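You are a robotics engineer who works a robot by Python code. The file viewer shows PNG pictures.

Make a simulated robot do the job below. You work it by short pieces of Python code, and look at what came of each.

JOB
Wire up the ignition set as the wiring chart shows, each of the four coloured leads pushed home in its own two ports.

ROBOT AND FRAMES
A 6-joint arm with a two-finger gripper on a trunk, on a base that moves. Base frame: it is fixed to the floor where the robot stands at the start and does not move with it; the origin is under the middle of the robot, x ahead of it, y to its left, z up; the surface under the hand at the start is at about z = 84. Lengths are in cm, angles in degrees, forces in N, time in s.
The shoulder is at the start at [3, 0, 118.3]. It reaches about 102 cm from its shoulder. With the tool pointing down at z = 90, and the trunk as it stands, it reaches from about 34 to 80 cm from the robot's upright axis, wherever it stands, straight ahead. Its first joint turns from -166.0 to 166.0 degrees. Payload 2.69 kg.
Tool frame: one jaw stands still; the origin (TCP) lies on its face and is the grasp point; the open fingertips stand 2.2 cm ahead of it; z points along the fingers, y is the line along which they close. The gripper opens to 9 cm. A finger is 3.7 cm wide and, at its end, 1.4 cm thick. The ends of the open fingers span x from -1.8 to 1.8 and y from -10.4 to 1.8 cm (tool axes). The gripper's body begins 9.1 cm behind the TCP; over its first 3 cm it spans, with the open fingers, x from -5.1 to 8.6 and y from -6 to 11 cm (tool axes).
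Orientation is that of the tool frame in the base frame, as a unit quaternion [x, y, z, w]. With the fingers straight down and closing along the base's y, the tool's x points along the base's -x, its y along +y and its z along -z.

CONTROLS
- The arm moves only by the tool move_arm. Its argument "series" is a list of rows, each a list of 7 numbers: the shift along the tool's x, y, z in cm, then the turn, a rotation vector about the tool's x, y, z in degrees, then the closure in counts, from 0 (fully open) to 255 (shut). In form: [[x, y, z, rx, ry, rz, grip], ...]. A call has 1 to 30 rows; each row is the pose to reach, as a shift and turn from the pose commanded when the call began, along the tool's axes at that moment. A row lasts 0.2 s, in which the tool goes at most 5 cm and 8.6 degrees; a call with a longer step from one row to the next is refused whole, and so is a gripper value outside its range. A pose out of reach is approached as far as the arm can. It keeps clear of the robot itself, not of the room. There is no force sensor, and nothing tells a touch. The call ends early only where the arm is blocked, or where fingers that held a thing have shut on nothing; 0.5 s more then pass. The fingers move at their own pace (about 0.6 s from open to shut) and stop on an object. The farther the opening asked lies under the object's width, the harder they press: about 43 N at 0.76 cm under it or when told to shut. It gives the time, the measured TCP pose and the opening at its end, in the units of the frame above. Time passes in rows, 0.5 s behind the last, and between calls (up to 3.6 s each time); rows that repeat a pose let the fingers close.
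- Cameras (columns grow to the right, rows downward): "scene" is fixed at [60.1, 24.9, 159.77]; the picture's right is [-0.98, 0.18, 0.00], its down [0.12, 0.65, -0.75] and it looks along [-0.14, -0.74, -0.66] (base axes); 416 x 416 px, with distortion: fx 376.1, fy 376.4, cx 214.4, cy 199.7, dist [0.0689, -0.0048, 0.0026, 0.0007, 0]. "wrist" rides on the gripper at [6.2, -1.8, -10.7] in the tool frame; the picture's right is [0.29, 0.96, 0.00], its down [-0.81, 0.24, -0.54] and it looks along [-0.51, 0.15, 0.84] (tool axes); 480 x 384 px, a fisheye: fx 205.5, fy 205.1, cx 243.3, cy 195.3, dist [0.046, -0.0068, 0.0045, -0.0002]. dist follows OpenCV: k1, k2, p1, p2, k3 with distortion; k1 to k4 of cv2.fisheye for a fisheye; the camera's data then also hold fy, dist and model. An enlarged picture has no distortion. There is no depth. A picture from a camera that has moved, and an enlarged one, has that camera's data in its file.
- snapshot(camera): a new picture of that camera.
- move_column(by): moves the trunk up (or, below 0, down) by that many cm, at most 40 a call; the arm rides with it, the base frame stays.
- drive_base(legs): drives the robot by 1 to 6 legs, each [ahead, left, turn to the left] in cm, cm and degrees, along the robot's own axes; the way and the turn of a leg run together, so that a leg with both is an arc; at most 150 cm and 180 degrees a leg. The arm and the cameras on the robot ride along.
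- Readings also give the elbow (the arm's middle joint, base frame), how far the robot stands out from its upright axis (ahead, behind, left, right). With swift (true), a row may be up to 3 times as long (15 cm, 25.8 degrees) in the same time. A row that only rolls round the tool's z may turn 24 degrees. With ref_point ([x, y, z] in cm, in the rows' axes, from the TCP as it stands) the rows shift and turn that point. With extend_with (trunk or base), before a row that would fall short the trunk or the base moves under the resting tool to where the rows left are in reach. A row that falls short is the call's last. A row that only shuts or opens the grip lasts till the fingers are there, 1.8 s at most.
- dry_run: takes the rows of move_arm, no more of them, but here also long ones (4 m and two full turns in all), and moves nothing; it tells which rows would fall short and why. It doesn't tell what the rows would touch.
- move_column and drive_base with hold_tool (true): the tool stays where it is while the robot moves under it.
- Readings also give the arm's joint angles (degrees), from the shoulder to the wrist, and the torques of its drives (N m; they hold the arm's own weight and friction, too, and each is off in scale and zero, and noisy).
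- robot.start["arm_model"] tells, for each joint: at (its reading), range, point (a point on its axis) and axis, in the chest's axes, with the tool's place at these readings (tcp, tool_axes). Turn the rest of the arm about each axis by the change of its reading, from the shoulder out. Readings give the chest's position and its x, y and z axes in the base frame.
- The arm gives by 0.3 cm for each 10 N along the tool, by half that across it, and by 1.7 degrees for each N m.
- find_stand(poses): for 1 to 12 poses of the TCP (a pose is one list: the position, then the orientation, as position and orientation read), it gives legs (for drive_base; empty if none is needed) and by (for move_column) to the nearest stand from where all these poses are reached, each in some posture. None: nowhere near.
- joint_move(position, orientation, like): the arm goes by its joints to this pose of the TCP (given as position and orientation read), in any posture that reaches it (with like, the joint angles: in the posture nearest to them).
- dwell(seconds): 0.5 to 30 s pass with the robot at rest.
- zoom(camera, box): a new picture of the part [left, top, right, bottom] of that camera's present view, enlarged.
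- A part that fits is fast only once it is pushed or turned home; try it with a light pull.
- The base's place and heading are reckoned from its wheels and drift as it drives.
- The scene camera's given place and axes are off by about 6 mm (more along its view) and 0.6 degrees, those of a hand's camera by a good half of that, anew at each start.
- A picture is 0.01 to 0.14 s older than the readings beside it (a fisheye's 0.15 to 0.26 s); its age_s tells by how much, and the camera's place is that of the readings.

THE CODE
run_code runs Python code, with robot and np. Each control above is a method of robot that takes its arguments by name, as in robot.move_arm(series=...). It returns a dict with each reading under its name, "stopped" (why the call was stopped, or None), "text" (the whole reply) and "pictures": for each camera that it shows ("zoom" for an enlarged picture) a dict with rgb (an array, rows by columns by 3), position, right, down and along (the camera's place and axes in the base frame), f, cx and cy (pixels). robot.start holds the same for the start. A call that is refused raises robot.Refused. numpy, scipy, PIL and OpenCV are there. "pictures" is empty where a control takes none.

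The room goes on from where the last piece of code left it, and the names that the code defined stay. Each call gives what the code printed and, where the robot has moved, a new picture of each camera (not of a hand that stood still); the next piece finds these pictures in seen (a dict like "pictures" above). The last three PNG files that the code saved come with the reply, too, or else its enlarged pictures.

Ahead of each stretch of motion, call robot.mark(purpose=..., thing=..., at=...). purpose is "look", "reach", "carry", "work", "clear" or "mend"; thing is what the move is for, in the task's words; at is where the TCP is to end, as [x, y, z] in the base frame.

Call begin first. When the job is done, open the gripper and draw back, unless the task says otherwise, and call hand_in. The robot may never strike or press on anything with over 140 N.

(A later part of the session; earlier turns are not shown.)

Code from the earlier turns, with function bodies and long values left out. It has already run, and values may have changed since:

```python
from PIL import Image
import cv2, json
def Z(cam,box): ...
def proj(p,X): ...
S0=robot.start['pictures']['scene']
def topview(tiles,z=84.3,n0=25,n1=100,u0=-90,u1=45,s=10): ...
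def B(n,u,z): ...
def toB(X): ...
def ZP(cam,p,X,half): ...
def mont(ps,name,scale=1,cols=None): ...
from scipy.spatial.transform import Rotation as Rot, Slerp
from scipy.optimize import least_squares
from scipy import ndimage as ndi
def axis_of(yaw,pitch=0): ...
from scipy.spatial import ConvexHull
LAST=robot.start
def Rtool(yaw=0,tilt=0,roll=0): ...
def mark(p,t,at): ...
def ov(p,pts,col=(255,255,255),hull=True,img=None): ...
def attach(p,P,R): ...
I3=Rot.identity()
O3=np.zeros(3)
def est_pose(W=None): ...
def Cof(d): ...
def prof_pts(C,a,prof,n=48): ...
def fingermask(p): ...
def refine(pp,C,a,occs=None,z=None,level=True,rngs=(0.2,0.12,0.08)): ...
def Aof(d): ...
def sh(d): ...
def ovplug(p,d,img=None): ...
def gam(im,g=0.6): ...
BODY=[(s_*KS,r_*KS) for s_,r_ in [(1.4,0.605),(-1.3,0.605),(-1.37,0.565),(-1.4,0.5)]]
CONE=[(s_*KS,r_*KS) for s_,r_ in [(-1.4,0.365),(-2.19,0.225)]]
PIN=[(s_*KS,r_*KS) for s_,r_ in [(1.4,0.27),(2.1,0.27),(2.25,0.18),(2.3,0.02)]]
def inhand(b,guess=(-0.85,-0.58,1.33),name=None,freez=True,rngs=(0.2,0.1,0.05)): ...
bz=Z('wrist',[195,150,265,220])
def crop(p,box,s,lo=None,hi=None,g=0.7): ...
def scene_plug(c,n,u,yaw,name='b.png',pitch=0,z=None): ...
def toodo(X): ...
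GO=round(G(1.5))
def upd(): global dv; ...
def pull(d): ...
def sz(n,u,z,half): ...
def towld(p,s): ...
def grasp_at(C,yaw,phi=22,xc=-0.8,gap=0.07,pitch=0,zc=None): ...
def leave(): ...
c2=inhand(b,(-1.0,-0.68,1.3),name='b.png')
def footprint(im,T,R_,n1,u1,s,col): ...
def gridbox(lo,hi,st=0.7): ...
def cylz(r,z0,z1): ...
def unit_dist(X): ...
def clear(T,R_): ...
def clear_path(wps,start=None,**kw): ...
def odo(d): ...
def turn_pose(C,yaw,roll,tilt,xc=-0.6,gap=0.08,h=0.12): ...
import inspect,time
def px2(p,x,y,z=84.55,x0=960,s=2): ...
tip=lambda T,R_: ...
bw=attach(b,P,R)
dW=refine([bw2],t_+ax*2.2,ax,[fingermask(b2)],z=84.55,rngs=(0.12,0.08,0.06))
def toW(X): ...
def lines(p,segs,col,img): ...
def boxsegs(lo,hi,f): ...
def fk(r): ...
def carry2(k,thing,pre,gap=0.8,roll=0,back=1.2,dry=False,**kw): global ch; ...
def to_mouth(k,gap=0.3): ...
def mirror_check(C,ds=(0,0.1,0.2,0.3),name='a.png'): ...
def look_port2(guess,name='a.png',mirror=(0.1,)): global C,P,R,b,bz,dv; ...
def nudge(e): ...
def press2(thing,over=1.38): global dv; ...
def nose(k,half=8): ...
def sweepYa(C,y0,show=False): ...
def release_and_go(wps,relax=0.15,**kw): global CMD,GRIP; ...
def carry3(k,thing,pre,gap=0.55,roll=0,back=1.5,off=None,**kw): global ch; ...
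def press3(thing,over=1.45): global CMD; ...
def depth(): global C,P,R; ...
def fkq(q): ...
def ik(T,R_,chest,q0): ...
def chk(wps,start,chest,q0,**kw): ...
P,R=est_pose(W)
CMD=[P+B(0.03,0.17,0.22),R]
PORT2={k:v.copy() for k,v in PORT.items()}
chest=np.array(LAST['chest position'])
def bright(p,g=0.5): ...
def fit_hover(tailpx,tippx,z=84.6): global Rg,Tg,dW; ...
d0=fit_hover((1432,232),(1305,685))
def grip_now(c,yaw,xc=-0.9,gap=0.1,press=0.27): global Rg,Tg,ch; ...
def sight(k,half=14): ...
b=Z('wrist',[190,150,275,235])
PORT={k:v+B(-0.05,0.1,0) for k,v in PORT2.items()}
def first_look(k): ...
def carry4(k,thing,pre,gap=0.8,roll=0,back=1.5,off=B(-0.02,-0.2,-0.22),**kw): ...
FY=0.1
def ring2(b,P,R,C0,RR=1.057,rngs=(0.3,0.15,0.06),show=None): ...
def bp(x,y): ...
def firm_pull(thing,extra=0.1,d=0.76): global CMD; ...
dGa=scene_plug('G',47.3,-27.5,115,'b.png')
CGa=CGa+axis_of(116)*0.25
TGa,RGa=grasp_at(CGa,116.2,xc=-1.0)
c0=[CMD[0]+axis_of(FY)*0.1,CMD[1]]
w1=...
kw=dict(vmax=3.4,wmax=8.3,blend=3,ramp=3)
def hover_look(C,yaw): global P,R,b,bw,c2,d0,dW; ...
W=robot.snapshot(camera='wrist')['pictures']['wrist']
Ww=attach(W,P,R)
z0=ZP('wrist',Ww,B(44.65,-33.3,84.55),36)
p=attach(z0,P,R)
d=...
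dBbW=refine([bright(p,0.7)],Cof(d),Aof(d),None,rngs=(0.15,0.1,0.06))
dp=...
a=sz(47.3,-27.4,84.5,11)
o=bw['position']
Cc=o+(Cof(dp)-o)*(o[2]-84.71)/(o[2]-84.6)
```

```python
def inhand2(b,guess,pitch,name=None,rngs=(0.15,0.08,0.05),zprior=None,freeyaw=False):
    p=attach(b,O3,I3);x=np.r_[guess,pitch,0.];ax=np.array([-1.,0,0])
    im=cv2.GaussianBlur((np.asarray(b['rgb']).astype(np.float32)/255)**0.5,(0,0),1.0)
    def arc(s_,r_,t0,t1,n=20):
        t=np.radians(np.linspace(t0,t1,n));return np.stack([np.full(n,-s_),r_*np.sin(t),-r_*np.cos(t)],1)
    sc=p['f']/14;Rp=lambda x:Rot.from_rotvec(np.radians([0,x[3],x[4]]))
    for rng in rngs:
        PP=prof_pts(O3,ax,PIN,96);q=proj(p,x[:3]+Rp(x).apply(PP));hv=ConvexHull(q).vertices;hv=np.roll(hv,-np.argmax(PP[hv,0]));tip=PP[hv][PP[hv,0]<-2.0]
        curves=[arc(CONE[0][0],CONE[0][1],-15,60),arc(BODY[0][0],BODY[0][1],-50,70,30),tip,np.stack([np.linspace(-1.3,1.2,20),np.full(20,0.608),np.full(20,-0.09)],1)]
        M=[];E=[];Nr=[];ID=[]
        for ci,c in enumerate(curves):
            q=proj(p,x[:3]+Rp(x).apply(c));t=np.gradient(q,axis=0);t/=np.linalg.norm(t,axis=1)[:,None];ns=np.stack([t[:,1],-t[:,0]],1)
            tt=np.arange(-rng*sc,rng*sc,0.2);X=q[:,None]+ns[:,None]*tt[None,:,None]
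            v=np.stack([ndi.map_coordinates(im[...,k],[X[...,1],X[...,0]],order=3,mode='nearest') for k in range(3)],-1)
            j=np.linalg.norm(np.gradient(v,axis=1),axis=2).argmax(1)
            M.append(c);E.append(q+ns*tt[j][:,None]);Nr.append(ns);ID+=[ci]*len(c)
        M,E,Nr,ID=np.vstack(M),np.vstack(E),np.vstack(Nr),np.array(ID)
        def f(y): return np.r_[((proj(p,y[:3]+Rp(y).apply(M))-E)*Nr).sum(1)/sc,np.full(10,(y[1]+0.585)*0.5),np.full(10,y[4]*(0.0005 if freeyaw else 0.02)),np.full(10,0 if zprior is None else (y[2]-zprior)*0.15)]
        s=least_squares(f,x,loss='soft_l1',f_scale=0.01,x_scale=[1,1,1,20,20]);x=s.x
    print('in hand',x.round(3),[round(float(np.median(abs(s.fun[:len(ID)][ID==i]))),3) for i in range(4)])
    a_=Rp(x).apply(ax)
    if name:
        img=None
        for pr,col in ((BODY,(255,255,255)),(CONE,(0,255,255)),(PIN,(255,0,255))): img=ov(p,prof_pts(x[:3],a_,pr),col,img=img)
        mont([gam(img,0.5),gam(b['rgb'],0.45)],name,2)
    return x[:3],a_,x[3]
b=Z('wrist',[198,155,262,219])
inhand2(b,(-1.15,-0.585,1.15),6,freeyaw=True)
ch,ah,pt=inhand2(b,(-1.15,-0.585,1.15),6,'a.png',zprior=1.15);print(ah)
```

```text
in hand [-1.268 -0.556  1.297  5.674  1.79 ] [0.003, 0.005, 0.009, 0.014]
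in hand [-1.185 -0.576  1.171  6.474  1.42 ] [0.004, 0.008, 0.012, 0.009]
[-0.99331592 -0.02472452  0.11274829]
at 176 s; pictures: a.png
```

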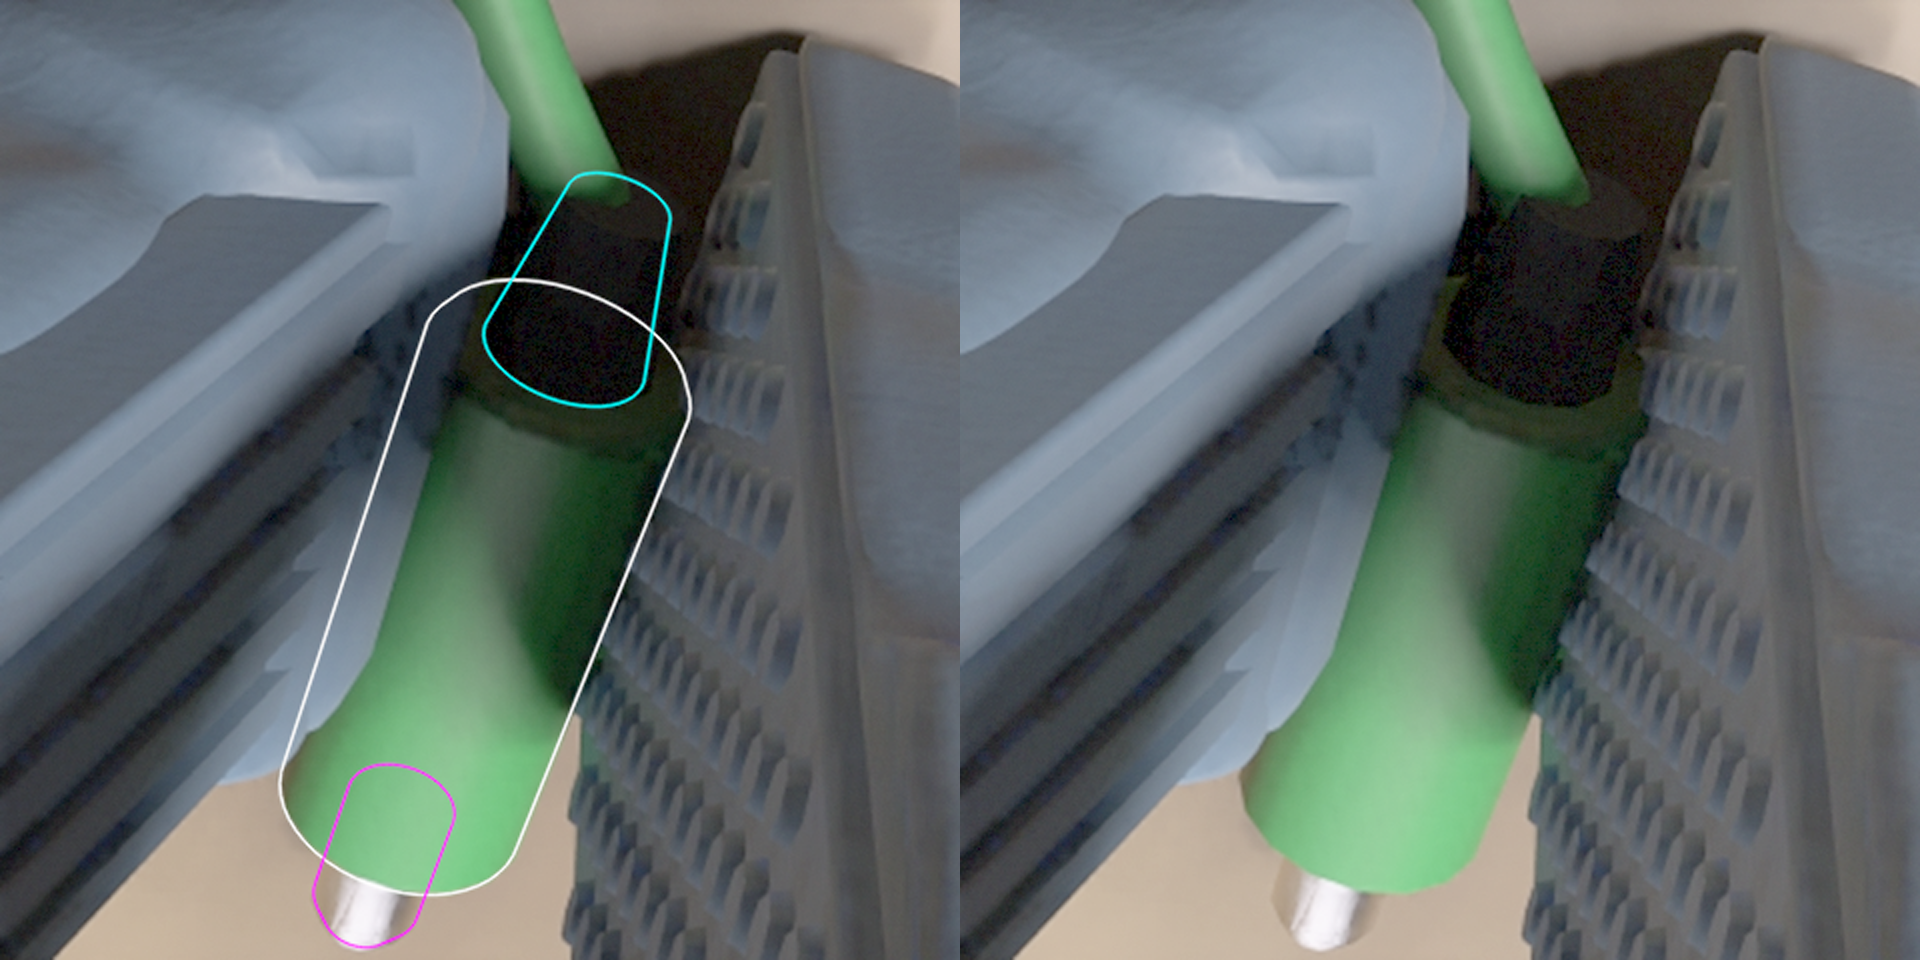

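```python
def ins_pose(port,gap,roll=0):
    ex=np.array([-1.,0,0]);v=np.cross(ah,ex);Ra=Rot.from_rotvec(v/(np.linalg.norm(v)+1e-12)*np.arcsin(np.linalg.norm(v)))
    R_=Rtool(FY,0,roll)*Ra
    return PORT[port]-axis_of(FY)*gap-R_.apply(ch+2.3*ah),R_
for fn in (ring2,look_port2):
    src=inspect.getsource(fn).replace('R.apply([-1,0,0])','R.apply(ah)').replace('inhand(b,ch)','inhand2(b,ch,np.degrees(np.arcsin(ah[2])))')
    exec(src,globals())
PORT={k:v+B(0.08,0.08,0.04) for k,v in PORT2.items()}
carry4('INPUT','second plug of the green lead to Coil INPUT',[(CMD[0]+B(0.5,-0.6,3.5),CMD[1]),(B(54,-35,98),Rtool(75,0,15)),(B(65,-42,98),Rtool(20,0,4)),(B(72,-45.3,92.5),None)],gap=0.9,vmax=3.0,wmax=8,blend=4,ramp=3.5)
```

```text
clear (2.68, 'mov', 'coil') home [(0.9, 'mov', 'coil'), (1.18, 'fix', 'coil'), (1.98, 'box', 'tower'), (2.48, 'box', 'tower0')]
rows 22 
 min [  4.9  36.2   0.   81.7  -1.3  34.2 -91.7   0. ] 
 max [ 29.6  55.5   0.  108.2   8.8  49.8  -0.7   0. ] 
 step [2.7 3.2 0.  3.5 2.  2.7 7.5 0. ] 
 end [29.6 55.5  0.  81.7  0.1 36.5 -0.9  0. ]
t 181.6 TCP(n,u,z) [ 75.53 -45.6   89.65] open 1.0 stopped None 
  j [29.2, 54.8, 0.0, 82.9, 0.4, 35.4, -1.3] tq [0.5, -28.39, 0.0, -9.33, 0.05, -0.36, 0.01] trunk [-25.2, 28.8]
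  rows 23 err [ 0.1  -0.3  -0.02  0.27 -0.22  0.03]
hole [ 79.93 -45.94  88.43] 0.67
in hand [-1.272 -0.557  1.316  5.582  1.313] [0.004, 0.012, 0.008, 0.01]
ring2 [ 79.93 -45.95  88.48] res 0.0044 N 107
port - pin tip [ 0.78  0.13 -0.07]
at 182 s; pictures: scene, wrist, a.png
```

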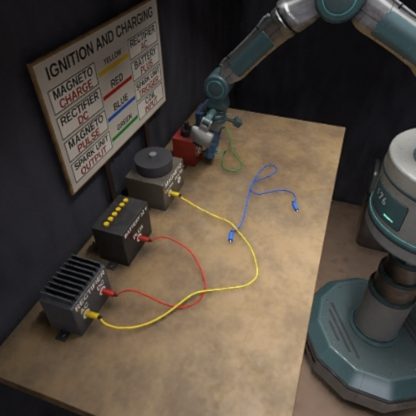

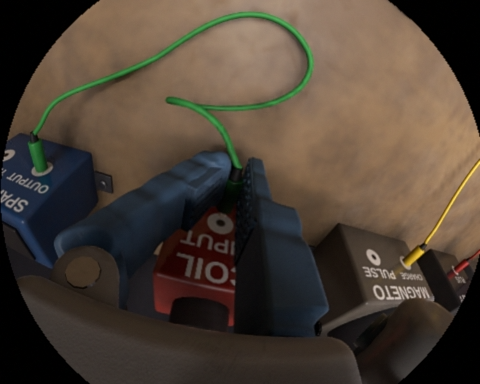

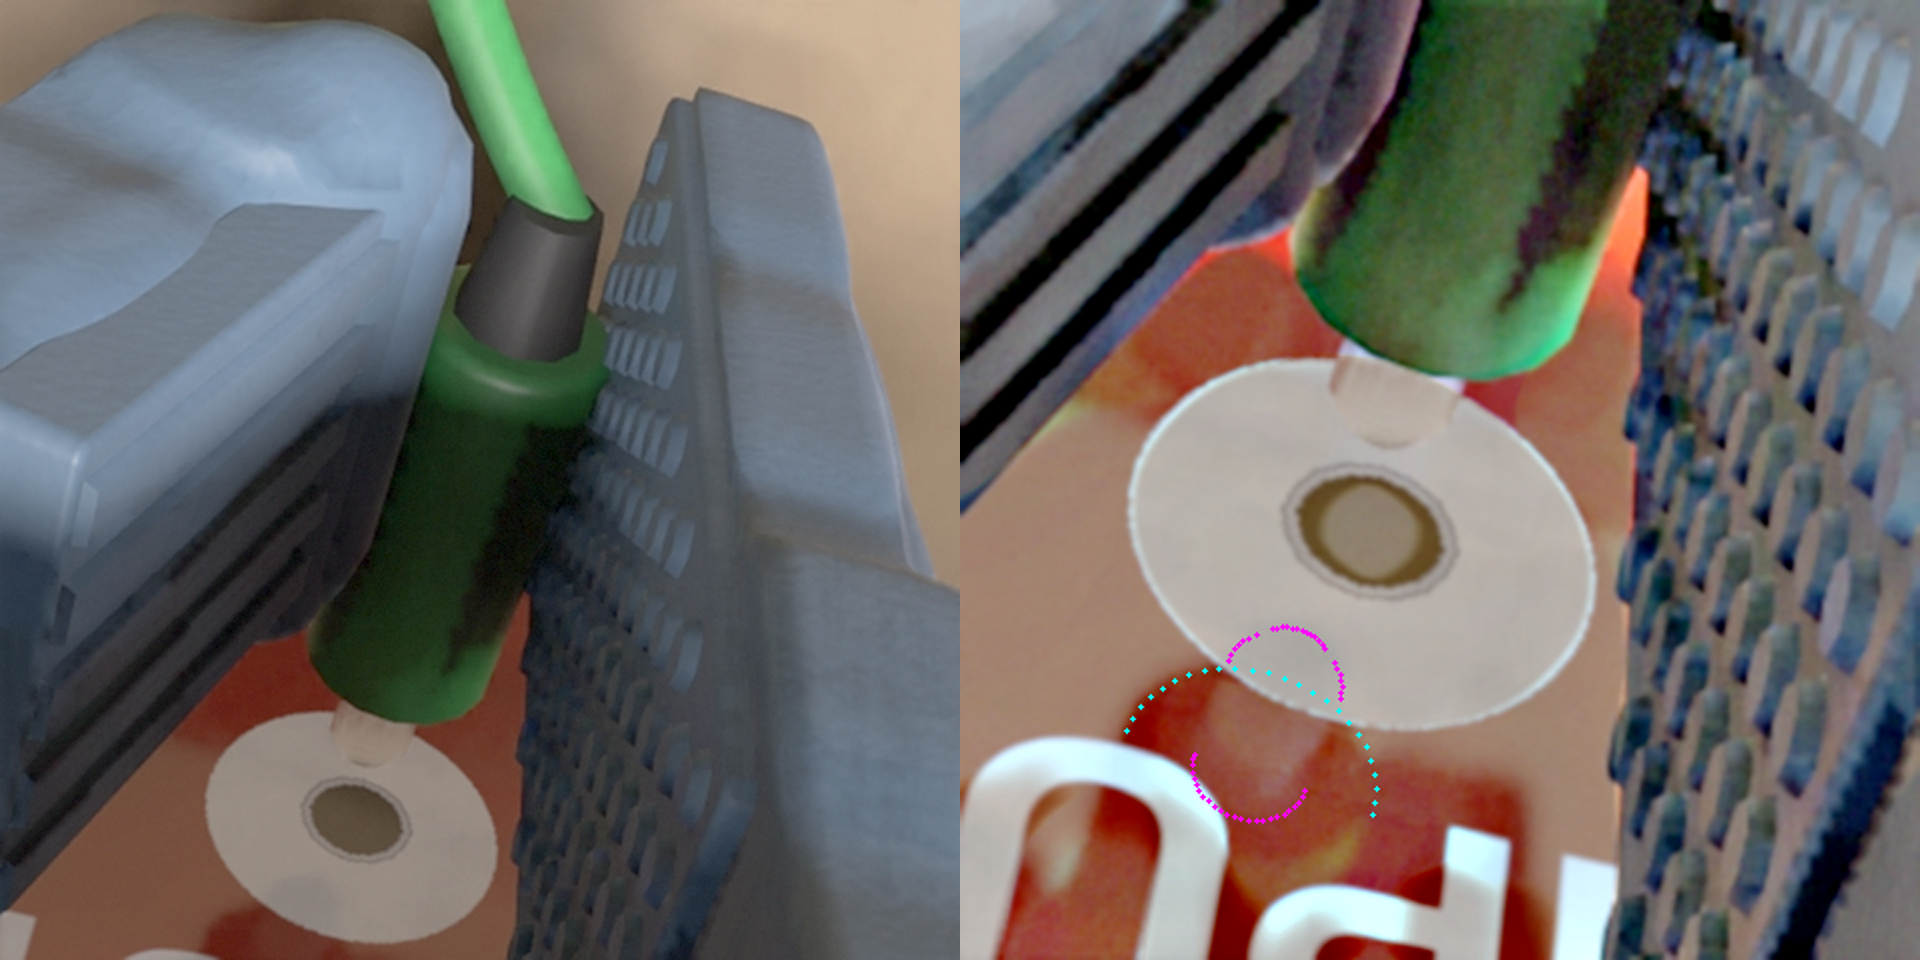

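```python
ch=np.array([-1.222,-0.568,1.232]);ah=Rot.from_rotvec(np.radians([0,6.1,1.37])).apply([-1.,0,0]);upd()
nudge(B(0.52,0.14,-0.02))
```

```text
port - pin tip [ 0.74  0.12 -0.03]
t 182.9 TCP(n,u,z) [ 75.96 -45.3   89.63] open 1.0 stopped None 
  j [29.1, 55.3, 0.0, 81.7, 0.4, 36.1, -1.2] tq [0.79, -28.38, 0.3, -10.15, 0.09, -0.29, -0.03] trunk [-25.2, 28.8]
  rows 4 err [ 0.01 -0.14 -0.02  0.26 -0.22  0.14]
in hand [-1.296 -0.553  1.355  5.442  1.298] [0.005, 0.009, 0.005, 0.011]
ring2 [ 80.02 -45.93  88.45] res 0.0017 N 70
port - pin tip [ 0.37 -0.08 -0.11]
at 183 s; pictures: scene, wrist, a.png
```

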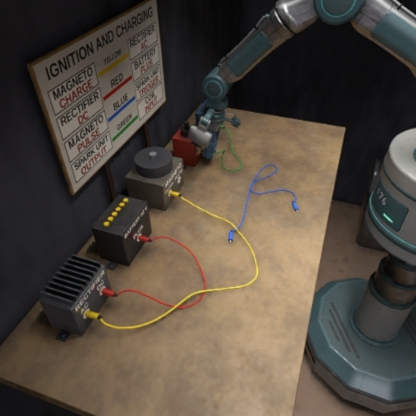

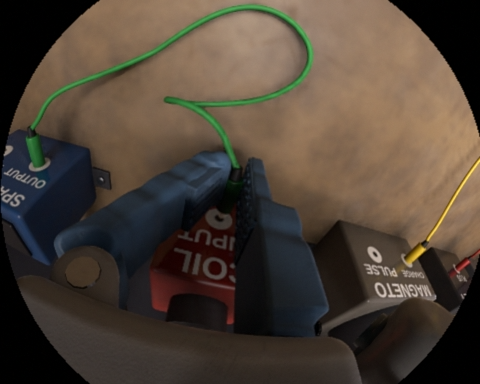

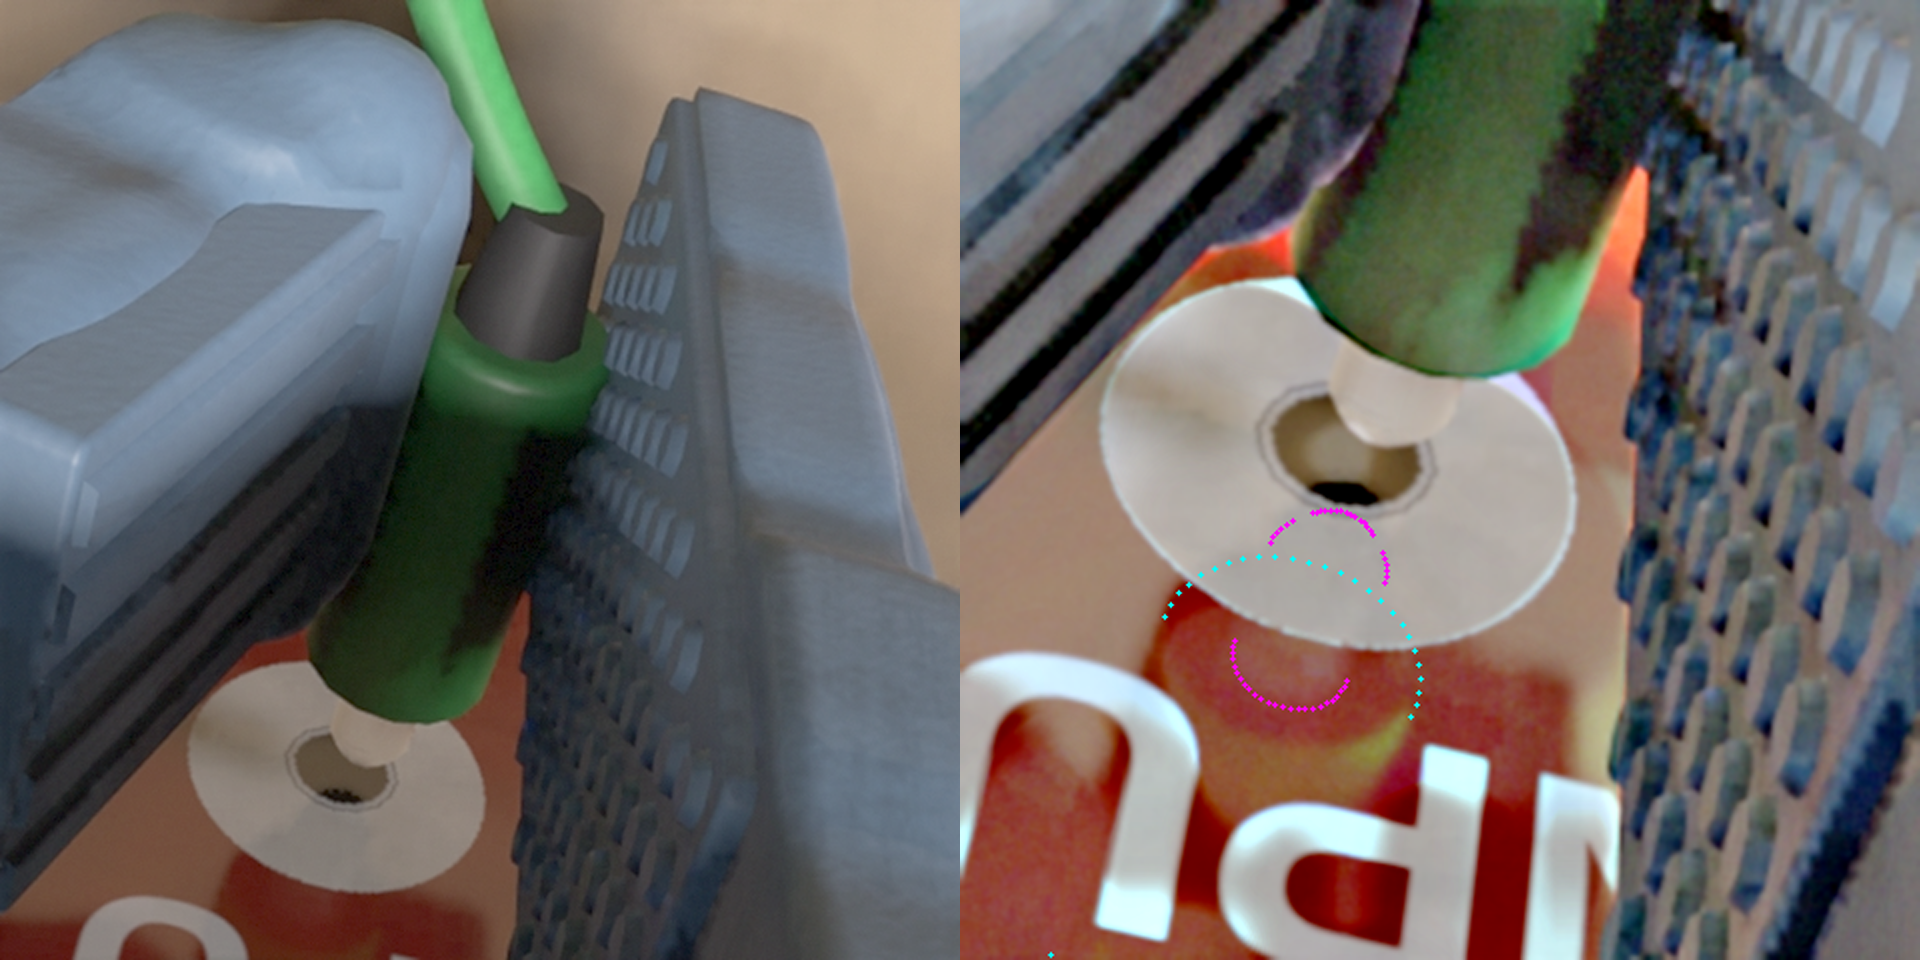

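```python
def look_push(name='a.png'):
    global b,bz
    b=Z('wrist',[190,150,275,235]);bz=Z('wrist',[208,198,242,232])
    mont([gam(b['rgb']),crop(bz,(0,0,480,480),1,g=0.6)],name,2)
dv=B(0.36,-0.07,-0.09);press3('press the green plug home in Coil INPUT',over=1.47)
```

```text
t 185.4 TCP(n,u,z) [ 77.24 -45.3   89.51] open 1.0 stopped None 
  j [29.2, 57.5, 0.0, 77.1, 0.4, 39.2, -1.2] tq [0.68, -29.48, -0.35, -15.63, -0.05, -3.54, -0.17] trunk [-25.2, 28.8]
ring2 [ 80.1  -45.85  88.3 ] res 0.0006 N 27
port - pin tip [-0.88  0.02 -0.07]
at 185 s; pictures: scene, wrist, a.png
```

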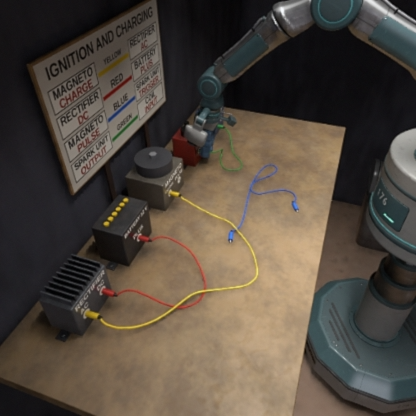

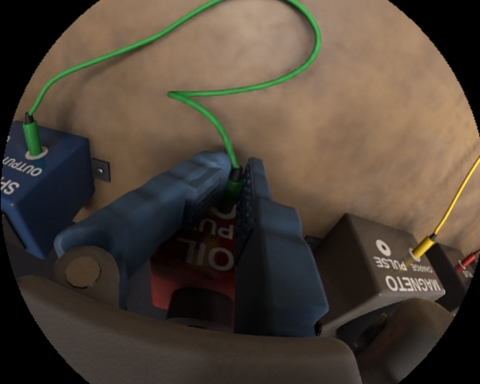

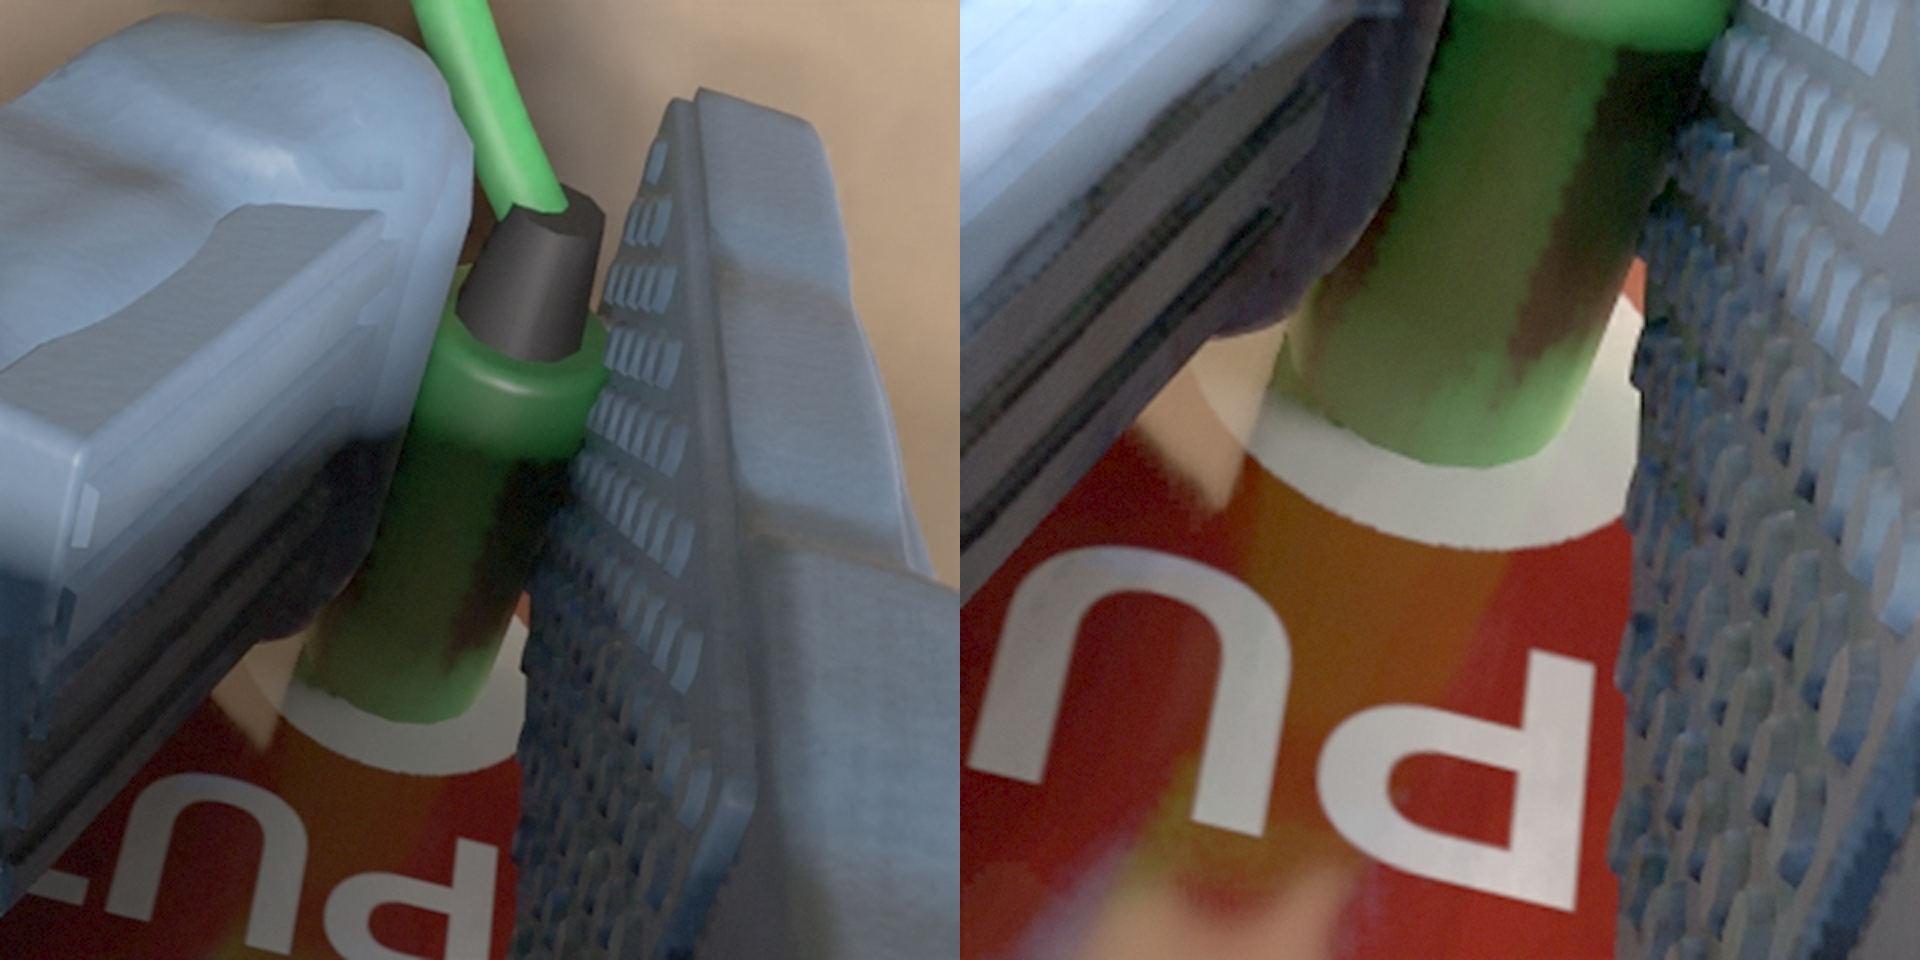

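```python
firm_pull('light pull on the green plug in Coil INPUT',extra=0,d=0.76)
dBa=scene_plug('B',58.5,-15.8,104,'b.png');CBa=odo(dBa)+B(-0.05,0.25,0.03);print(toB(CBa))
tiles=[sz(n_,u_,84.3,30) for n_ in (46,60,72) for u_ in (-14,-32,-52,-70)]
Image.fromarray(np.asarray(gam(topview(tiles,84.4,37,82,-75,-5,20),0.8)).astype(np.uint8)).save('c.png')
```

```text
t 186.3 TCP(n,u,z) [ 77.22 -45.3   89.48] open 1.0 stopped None 
  j [29.2, 56.7, 0.0, 78.6, 0.5, 37.6, -1.4] tq [2.12, -26.68, -0.34, -7.83, 0.08, 0.84, 0.02] trunk [-25.2, 28.8]
(np.int64(-2), np.int64(1), 1.0, 'cm in', np.float64(-0.01))
{'n': 58.58, 'u': -15.858, 'z': 84.415, 'yaw': 103.37, 'pitch': 0.0, 'res': 0.006, 'N': 105.0}
[ 58.78207979 -15.47023133  84.58      ]
at 186 s; pictures: scene, wrist, a.png, b.png, c.png
```

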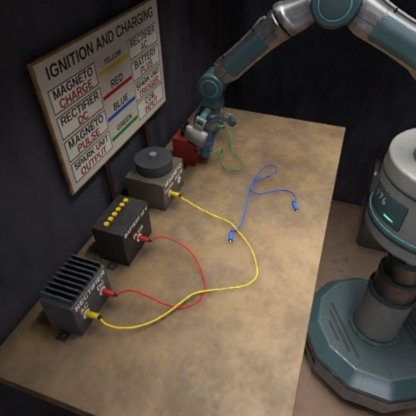

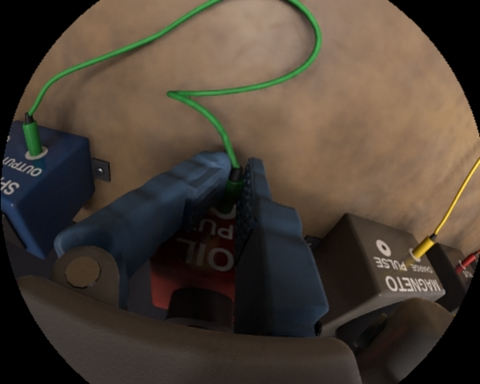

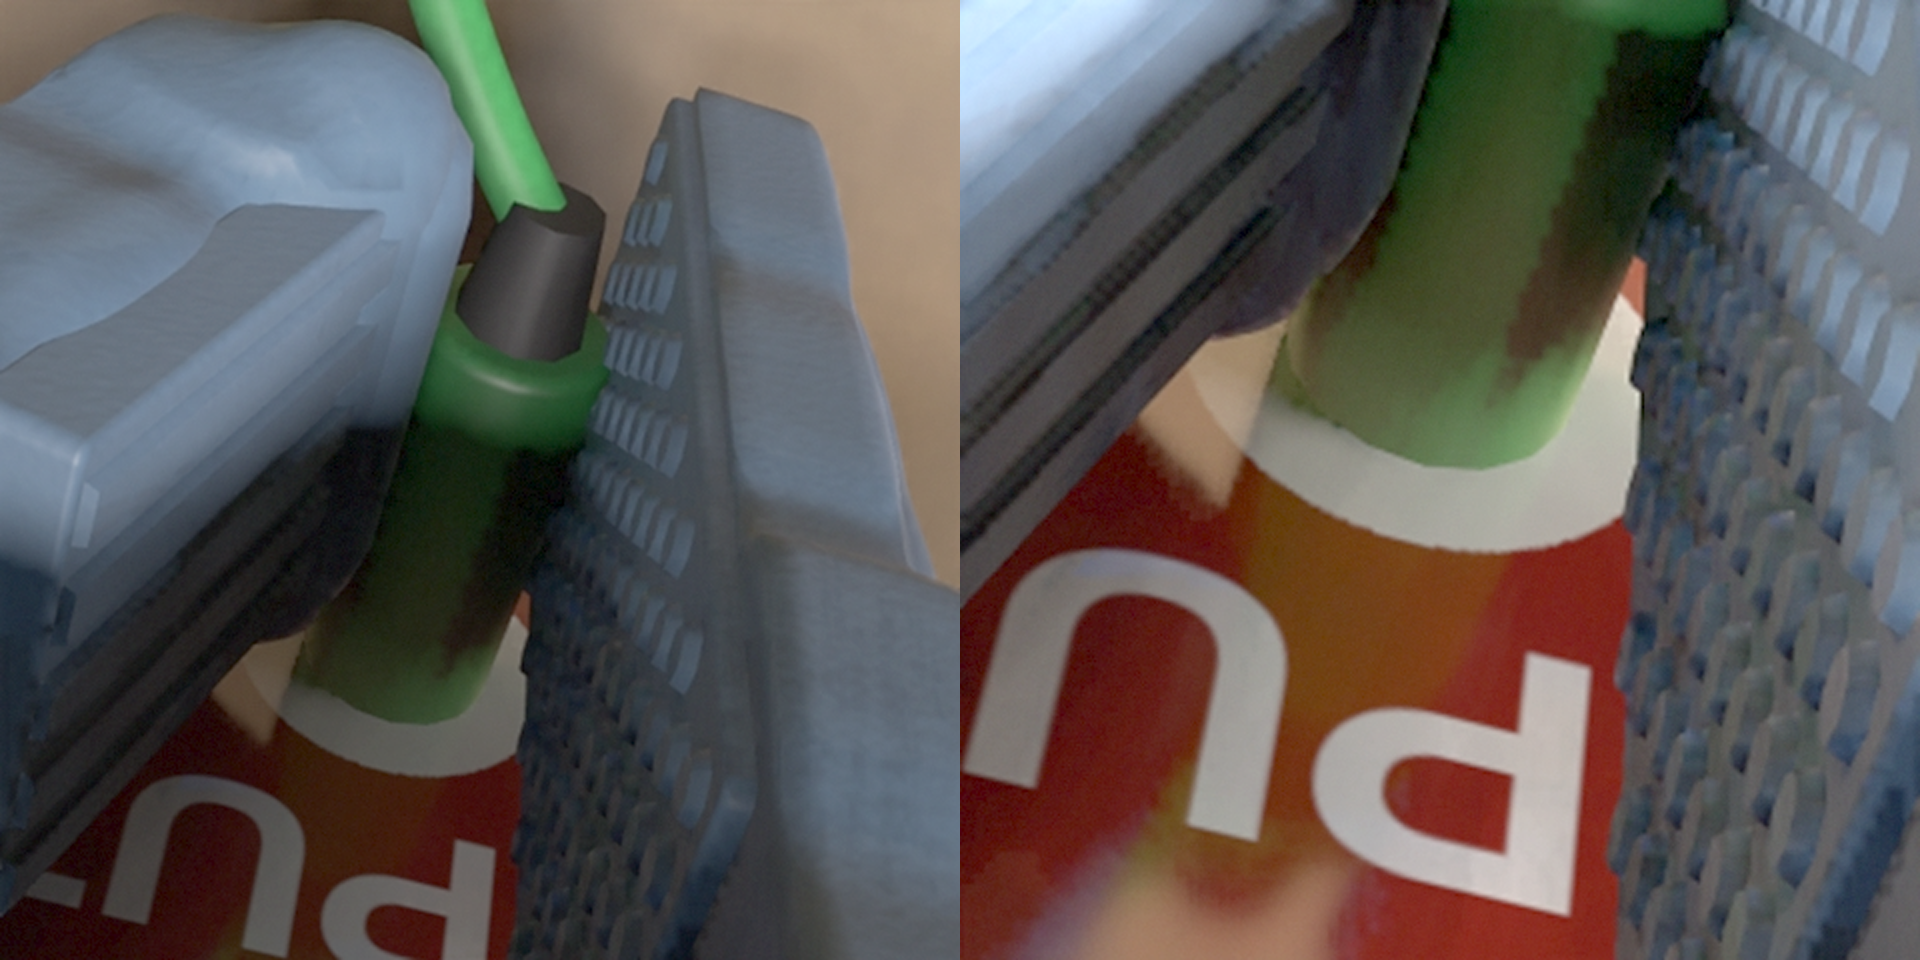

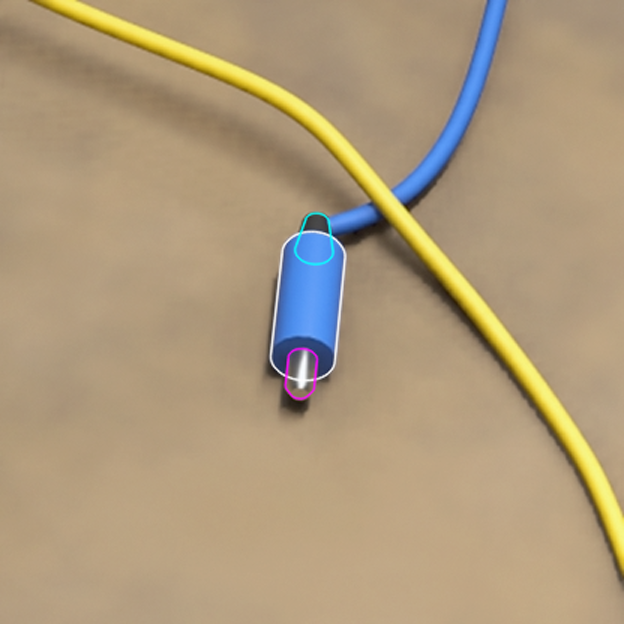

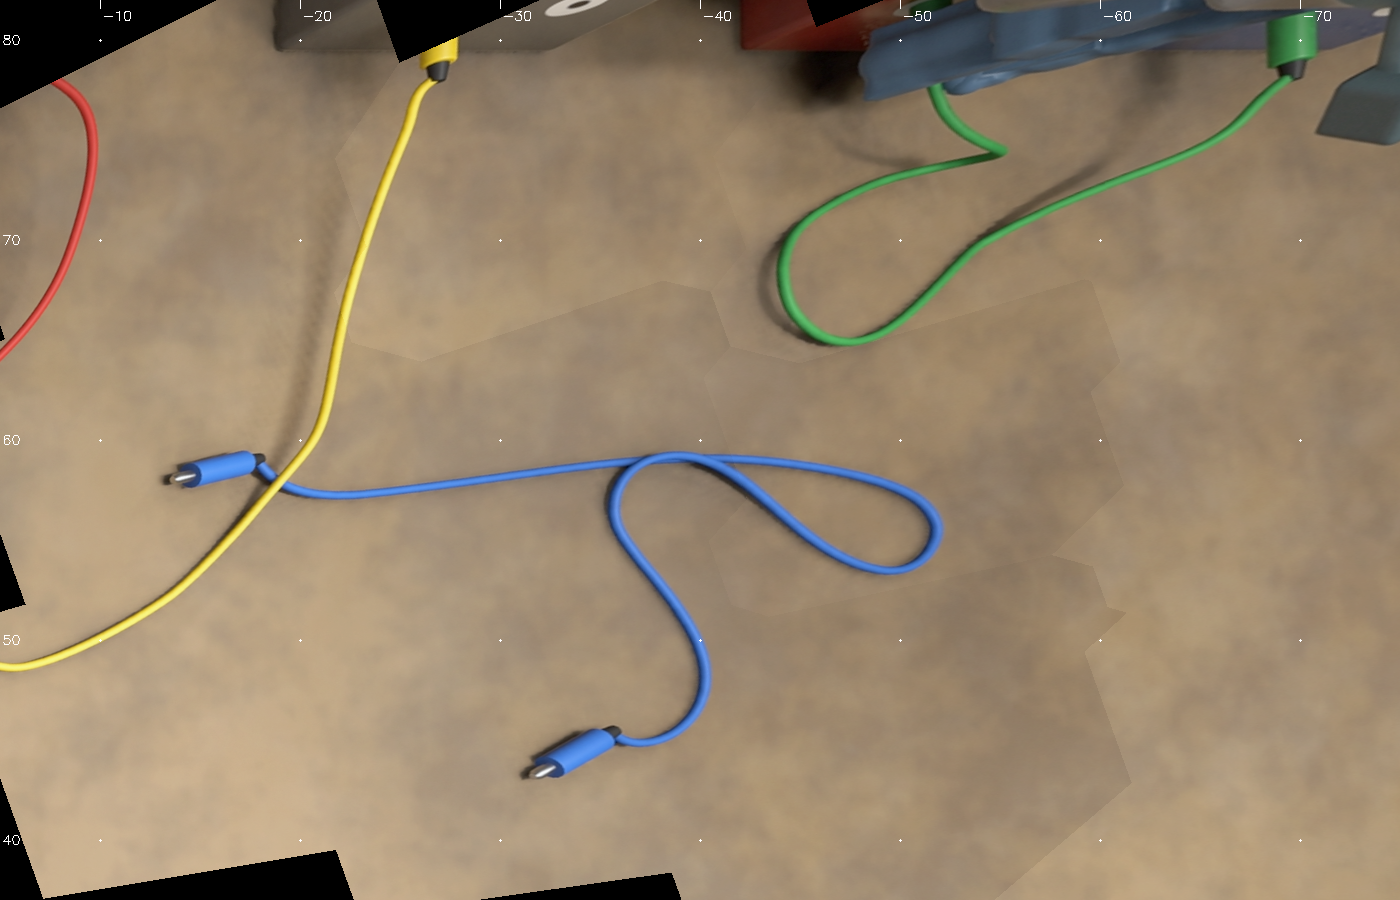

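```python
ah=np.array([-1.,0,0])
CBa=B(58.68,-15.6,84.58);TBa,RBa=grasp_at(CBa,103.5,xc=0.0,gap=0.15)
c0=[CMD[0]+axis_of(FY)*0.1,CMD[1]]
w1=[(c0[0]+B(0,0.3,1.5),c0[1],GO),(c0[0]+B(-1.2,0.3,4.8),c0[1],GO),(B(71,-38,98),Rtool(25,0,5),GO),(TBa+B(1,-2,7),Rtool(100,0,22),GO),(TBa+B(0,0.2,1.6),RBa,GO)]
kw=dict(vmax=3.2,wmax=8.3,blend=3,ramp=3)
print(clear_path(w1,start=c0,blend=3));q=chk(w1,c0,chest,LAST['joint angles'],**kw)
mark('reach','first plug of the blue lead',TBa)
release_and_go(w1,relax=0.1,**kw)
hover_look(CBa,103.5);mont([gam(nose('INPUT',9)['rgb'],0.6),gam(Z('wrist',[170,90,320,240])['rgb'])],'b.png',2)
```

```text
(0.98, 'mov', 'coil')
rows 19 
 min [  1.   47.6   0.   72.8  -0.   39.4 -78.    0. ] 
 max [29.4 62.6  0.  83.5  8.2 68.8 -0.5  0. ] 
 step [2.4 3.3 0.  2.7 2.5 3.3 8.  0. ] 
 end [  1.   62.6   0.   72.8   6.5  66.1 -78.    0. ]
t 191.9 TCP(n,u,z) [ 58.36 -15.81  87.52] open 1.48 stopped None 
  j [0.6, 61.7, 0.0, 74.2, 6.4, 65.3, -77.9] tq [0.91, -28.11, -0.04, -9.29, 0.24, 0.45, -0.03] trunk [-25.2, 28.8]
  rows 22 err [-0.1  -0.35 -0.05 -0.17  0.03 -0.15]
{'n': 58.794, 'u': -15.506, 'z': 84.58, 'yaw': 102.624, 'pitch': 0.0, 'res': 0.003, 'N': 71.0} [-0.07 -1.55  2.45]
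{'n': 58.717, 'u': -15.448, 'z': 84.455, 'yaw': 102.687, 'pitch': 0.0, 'res': 0.003, 'N': 70.0} [-0.14 -1.54  2.59]
in hand [-0.181 -1.551  2.629] [0.003, 0.007, 0.021, 0.012]
at 192 s; pictures: scene, wrist, a.png, b.png
```

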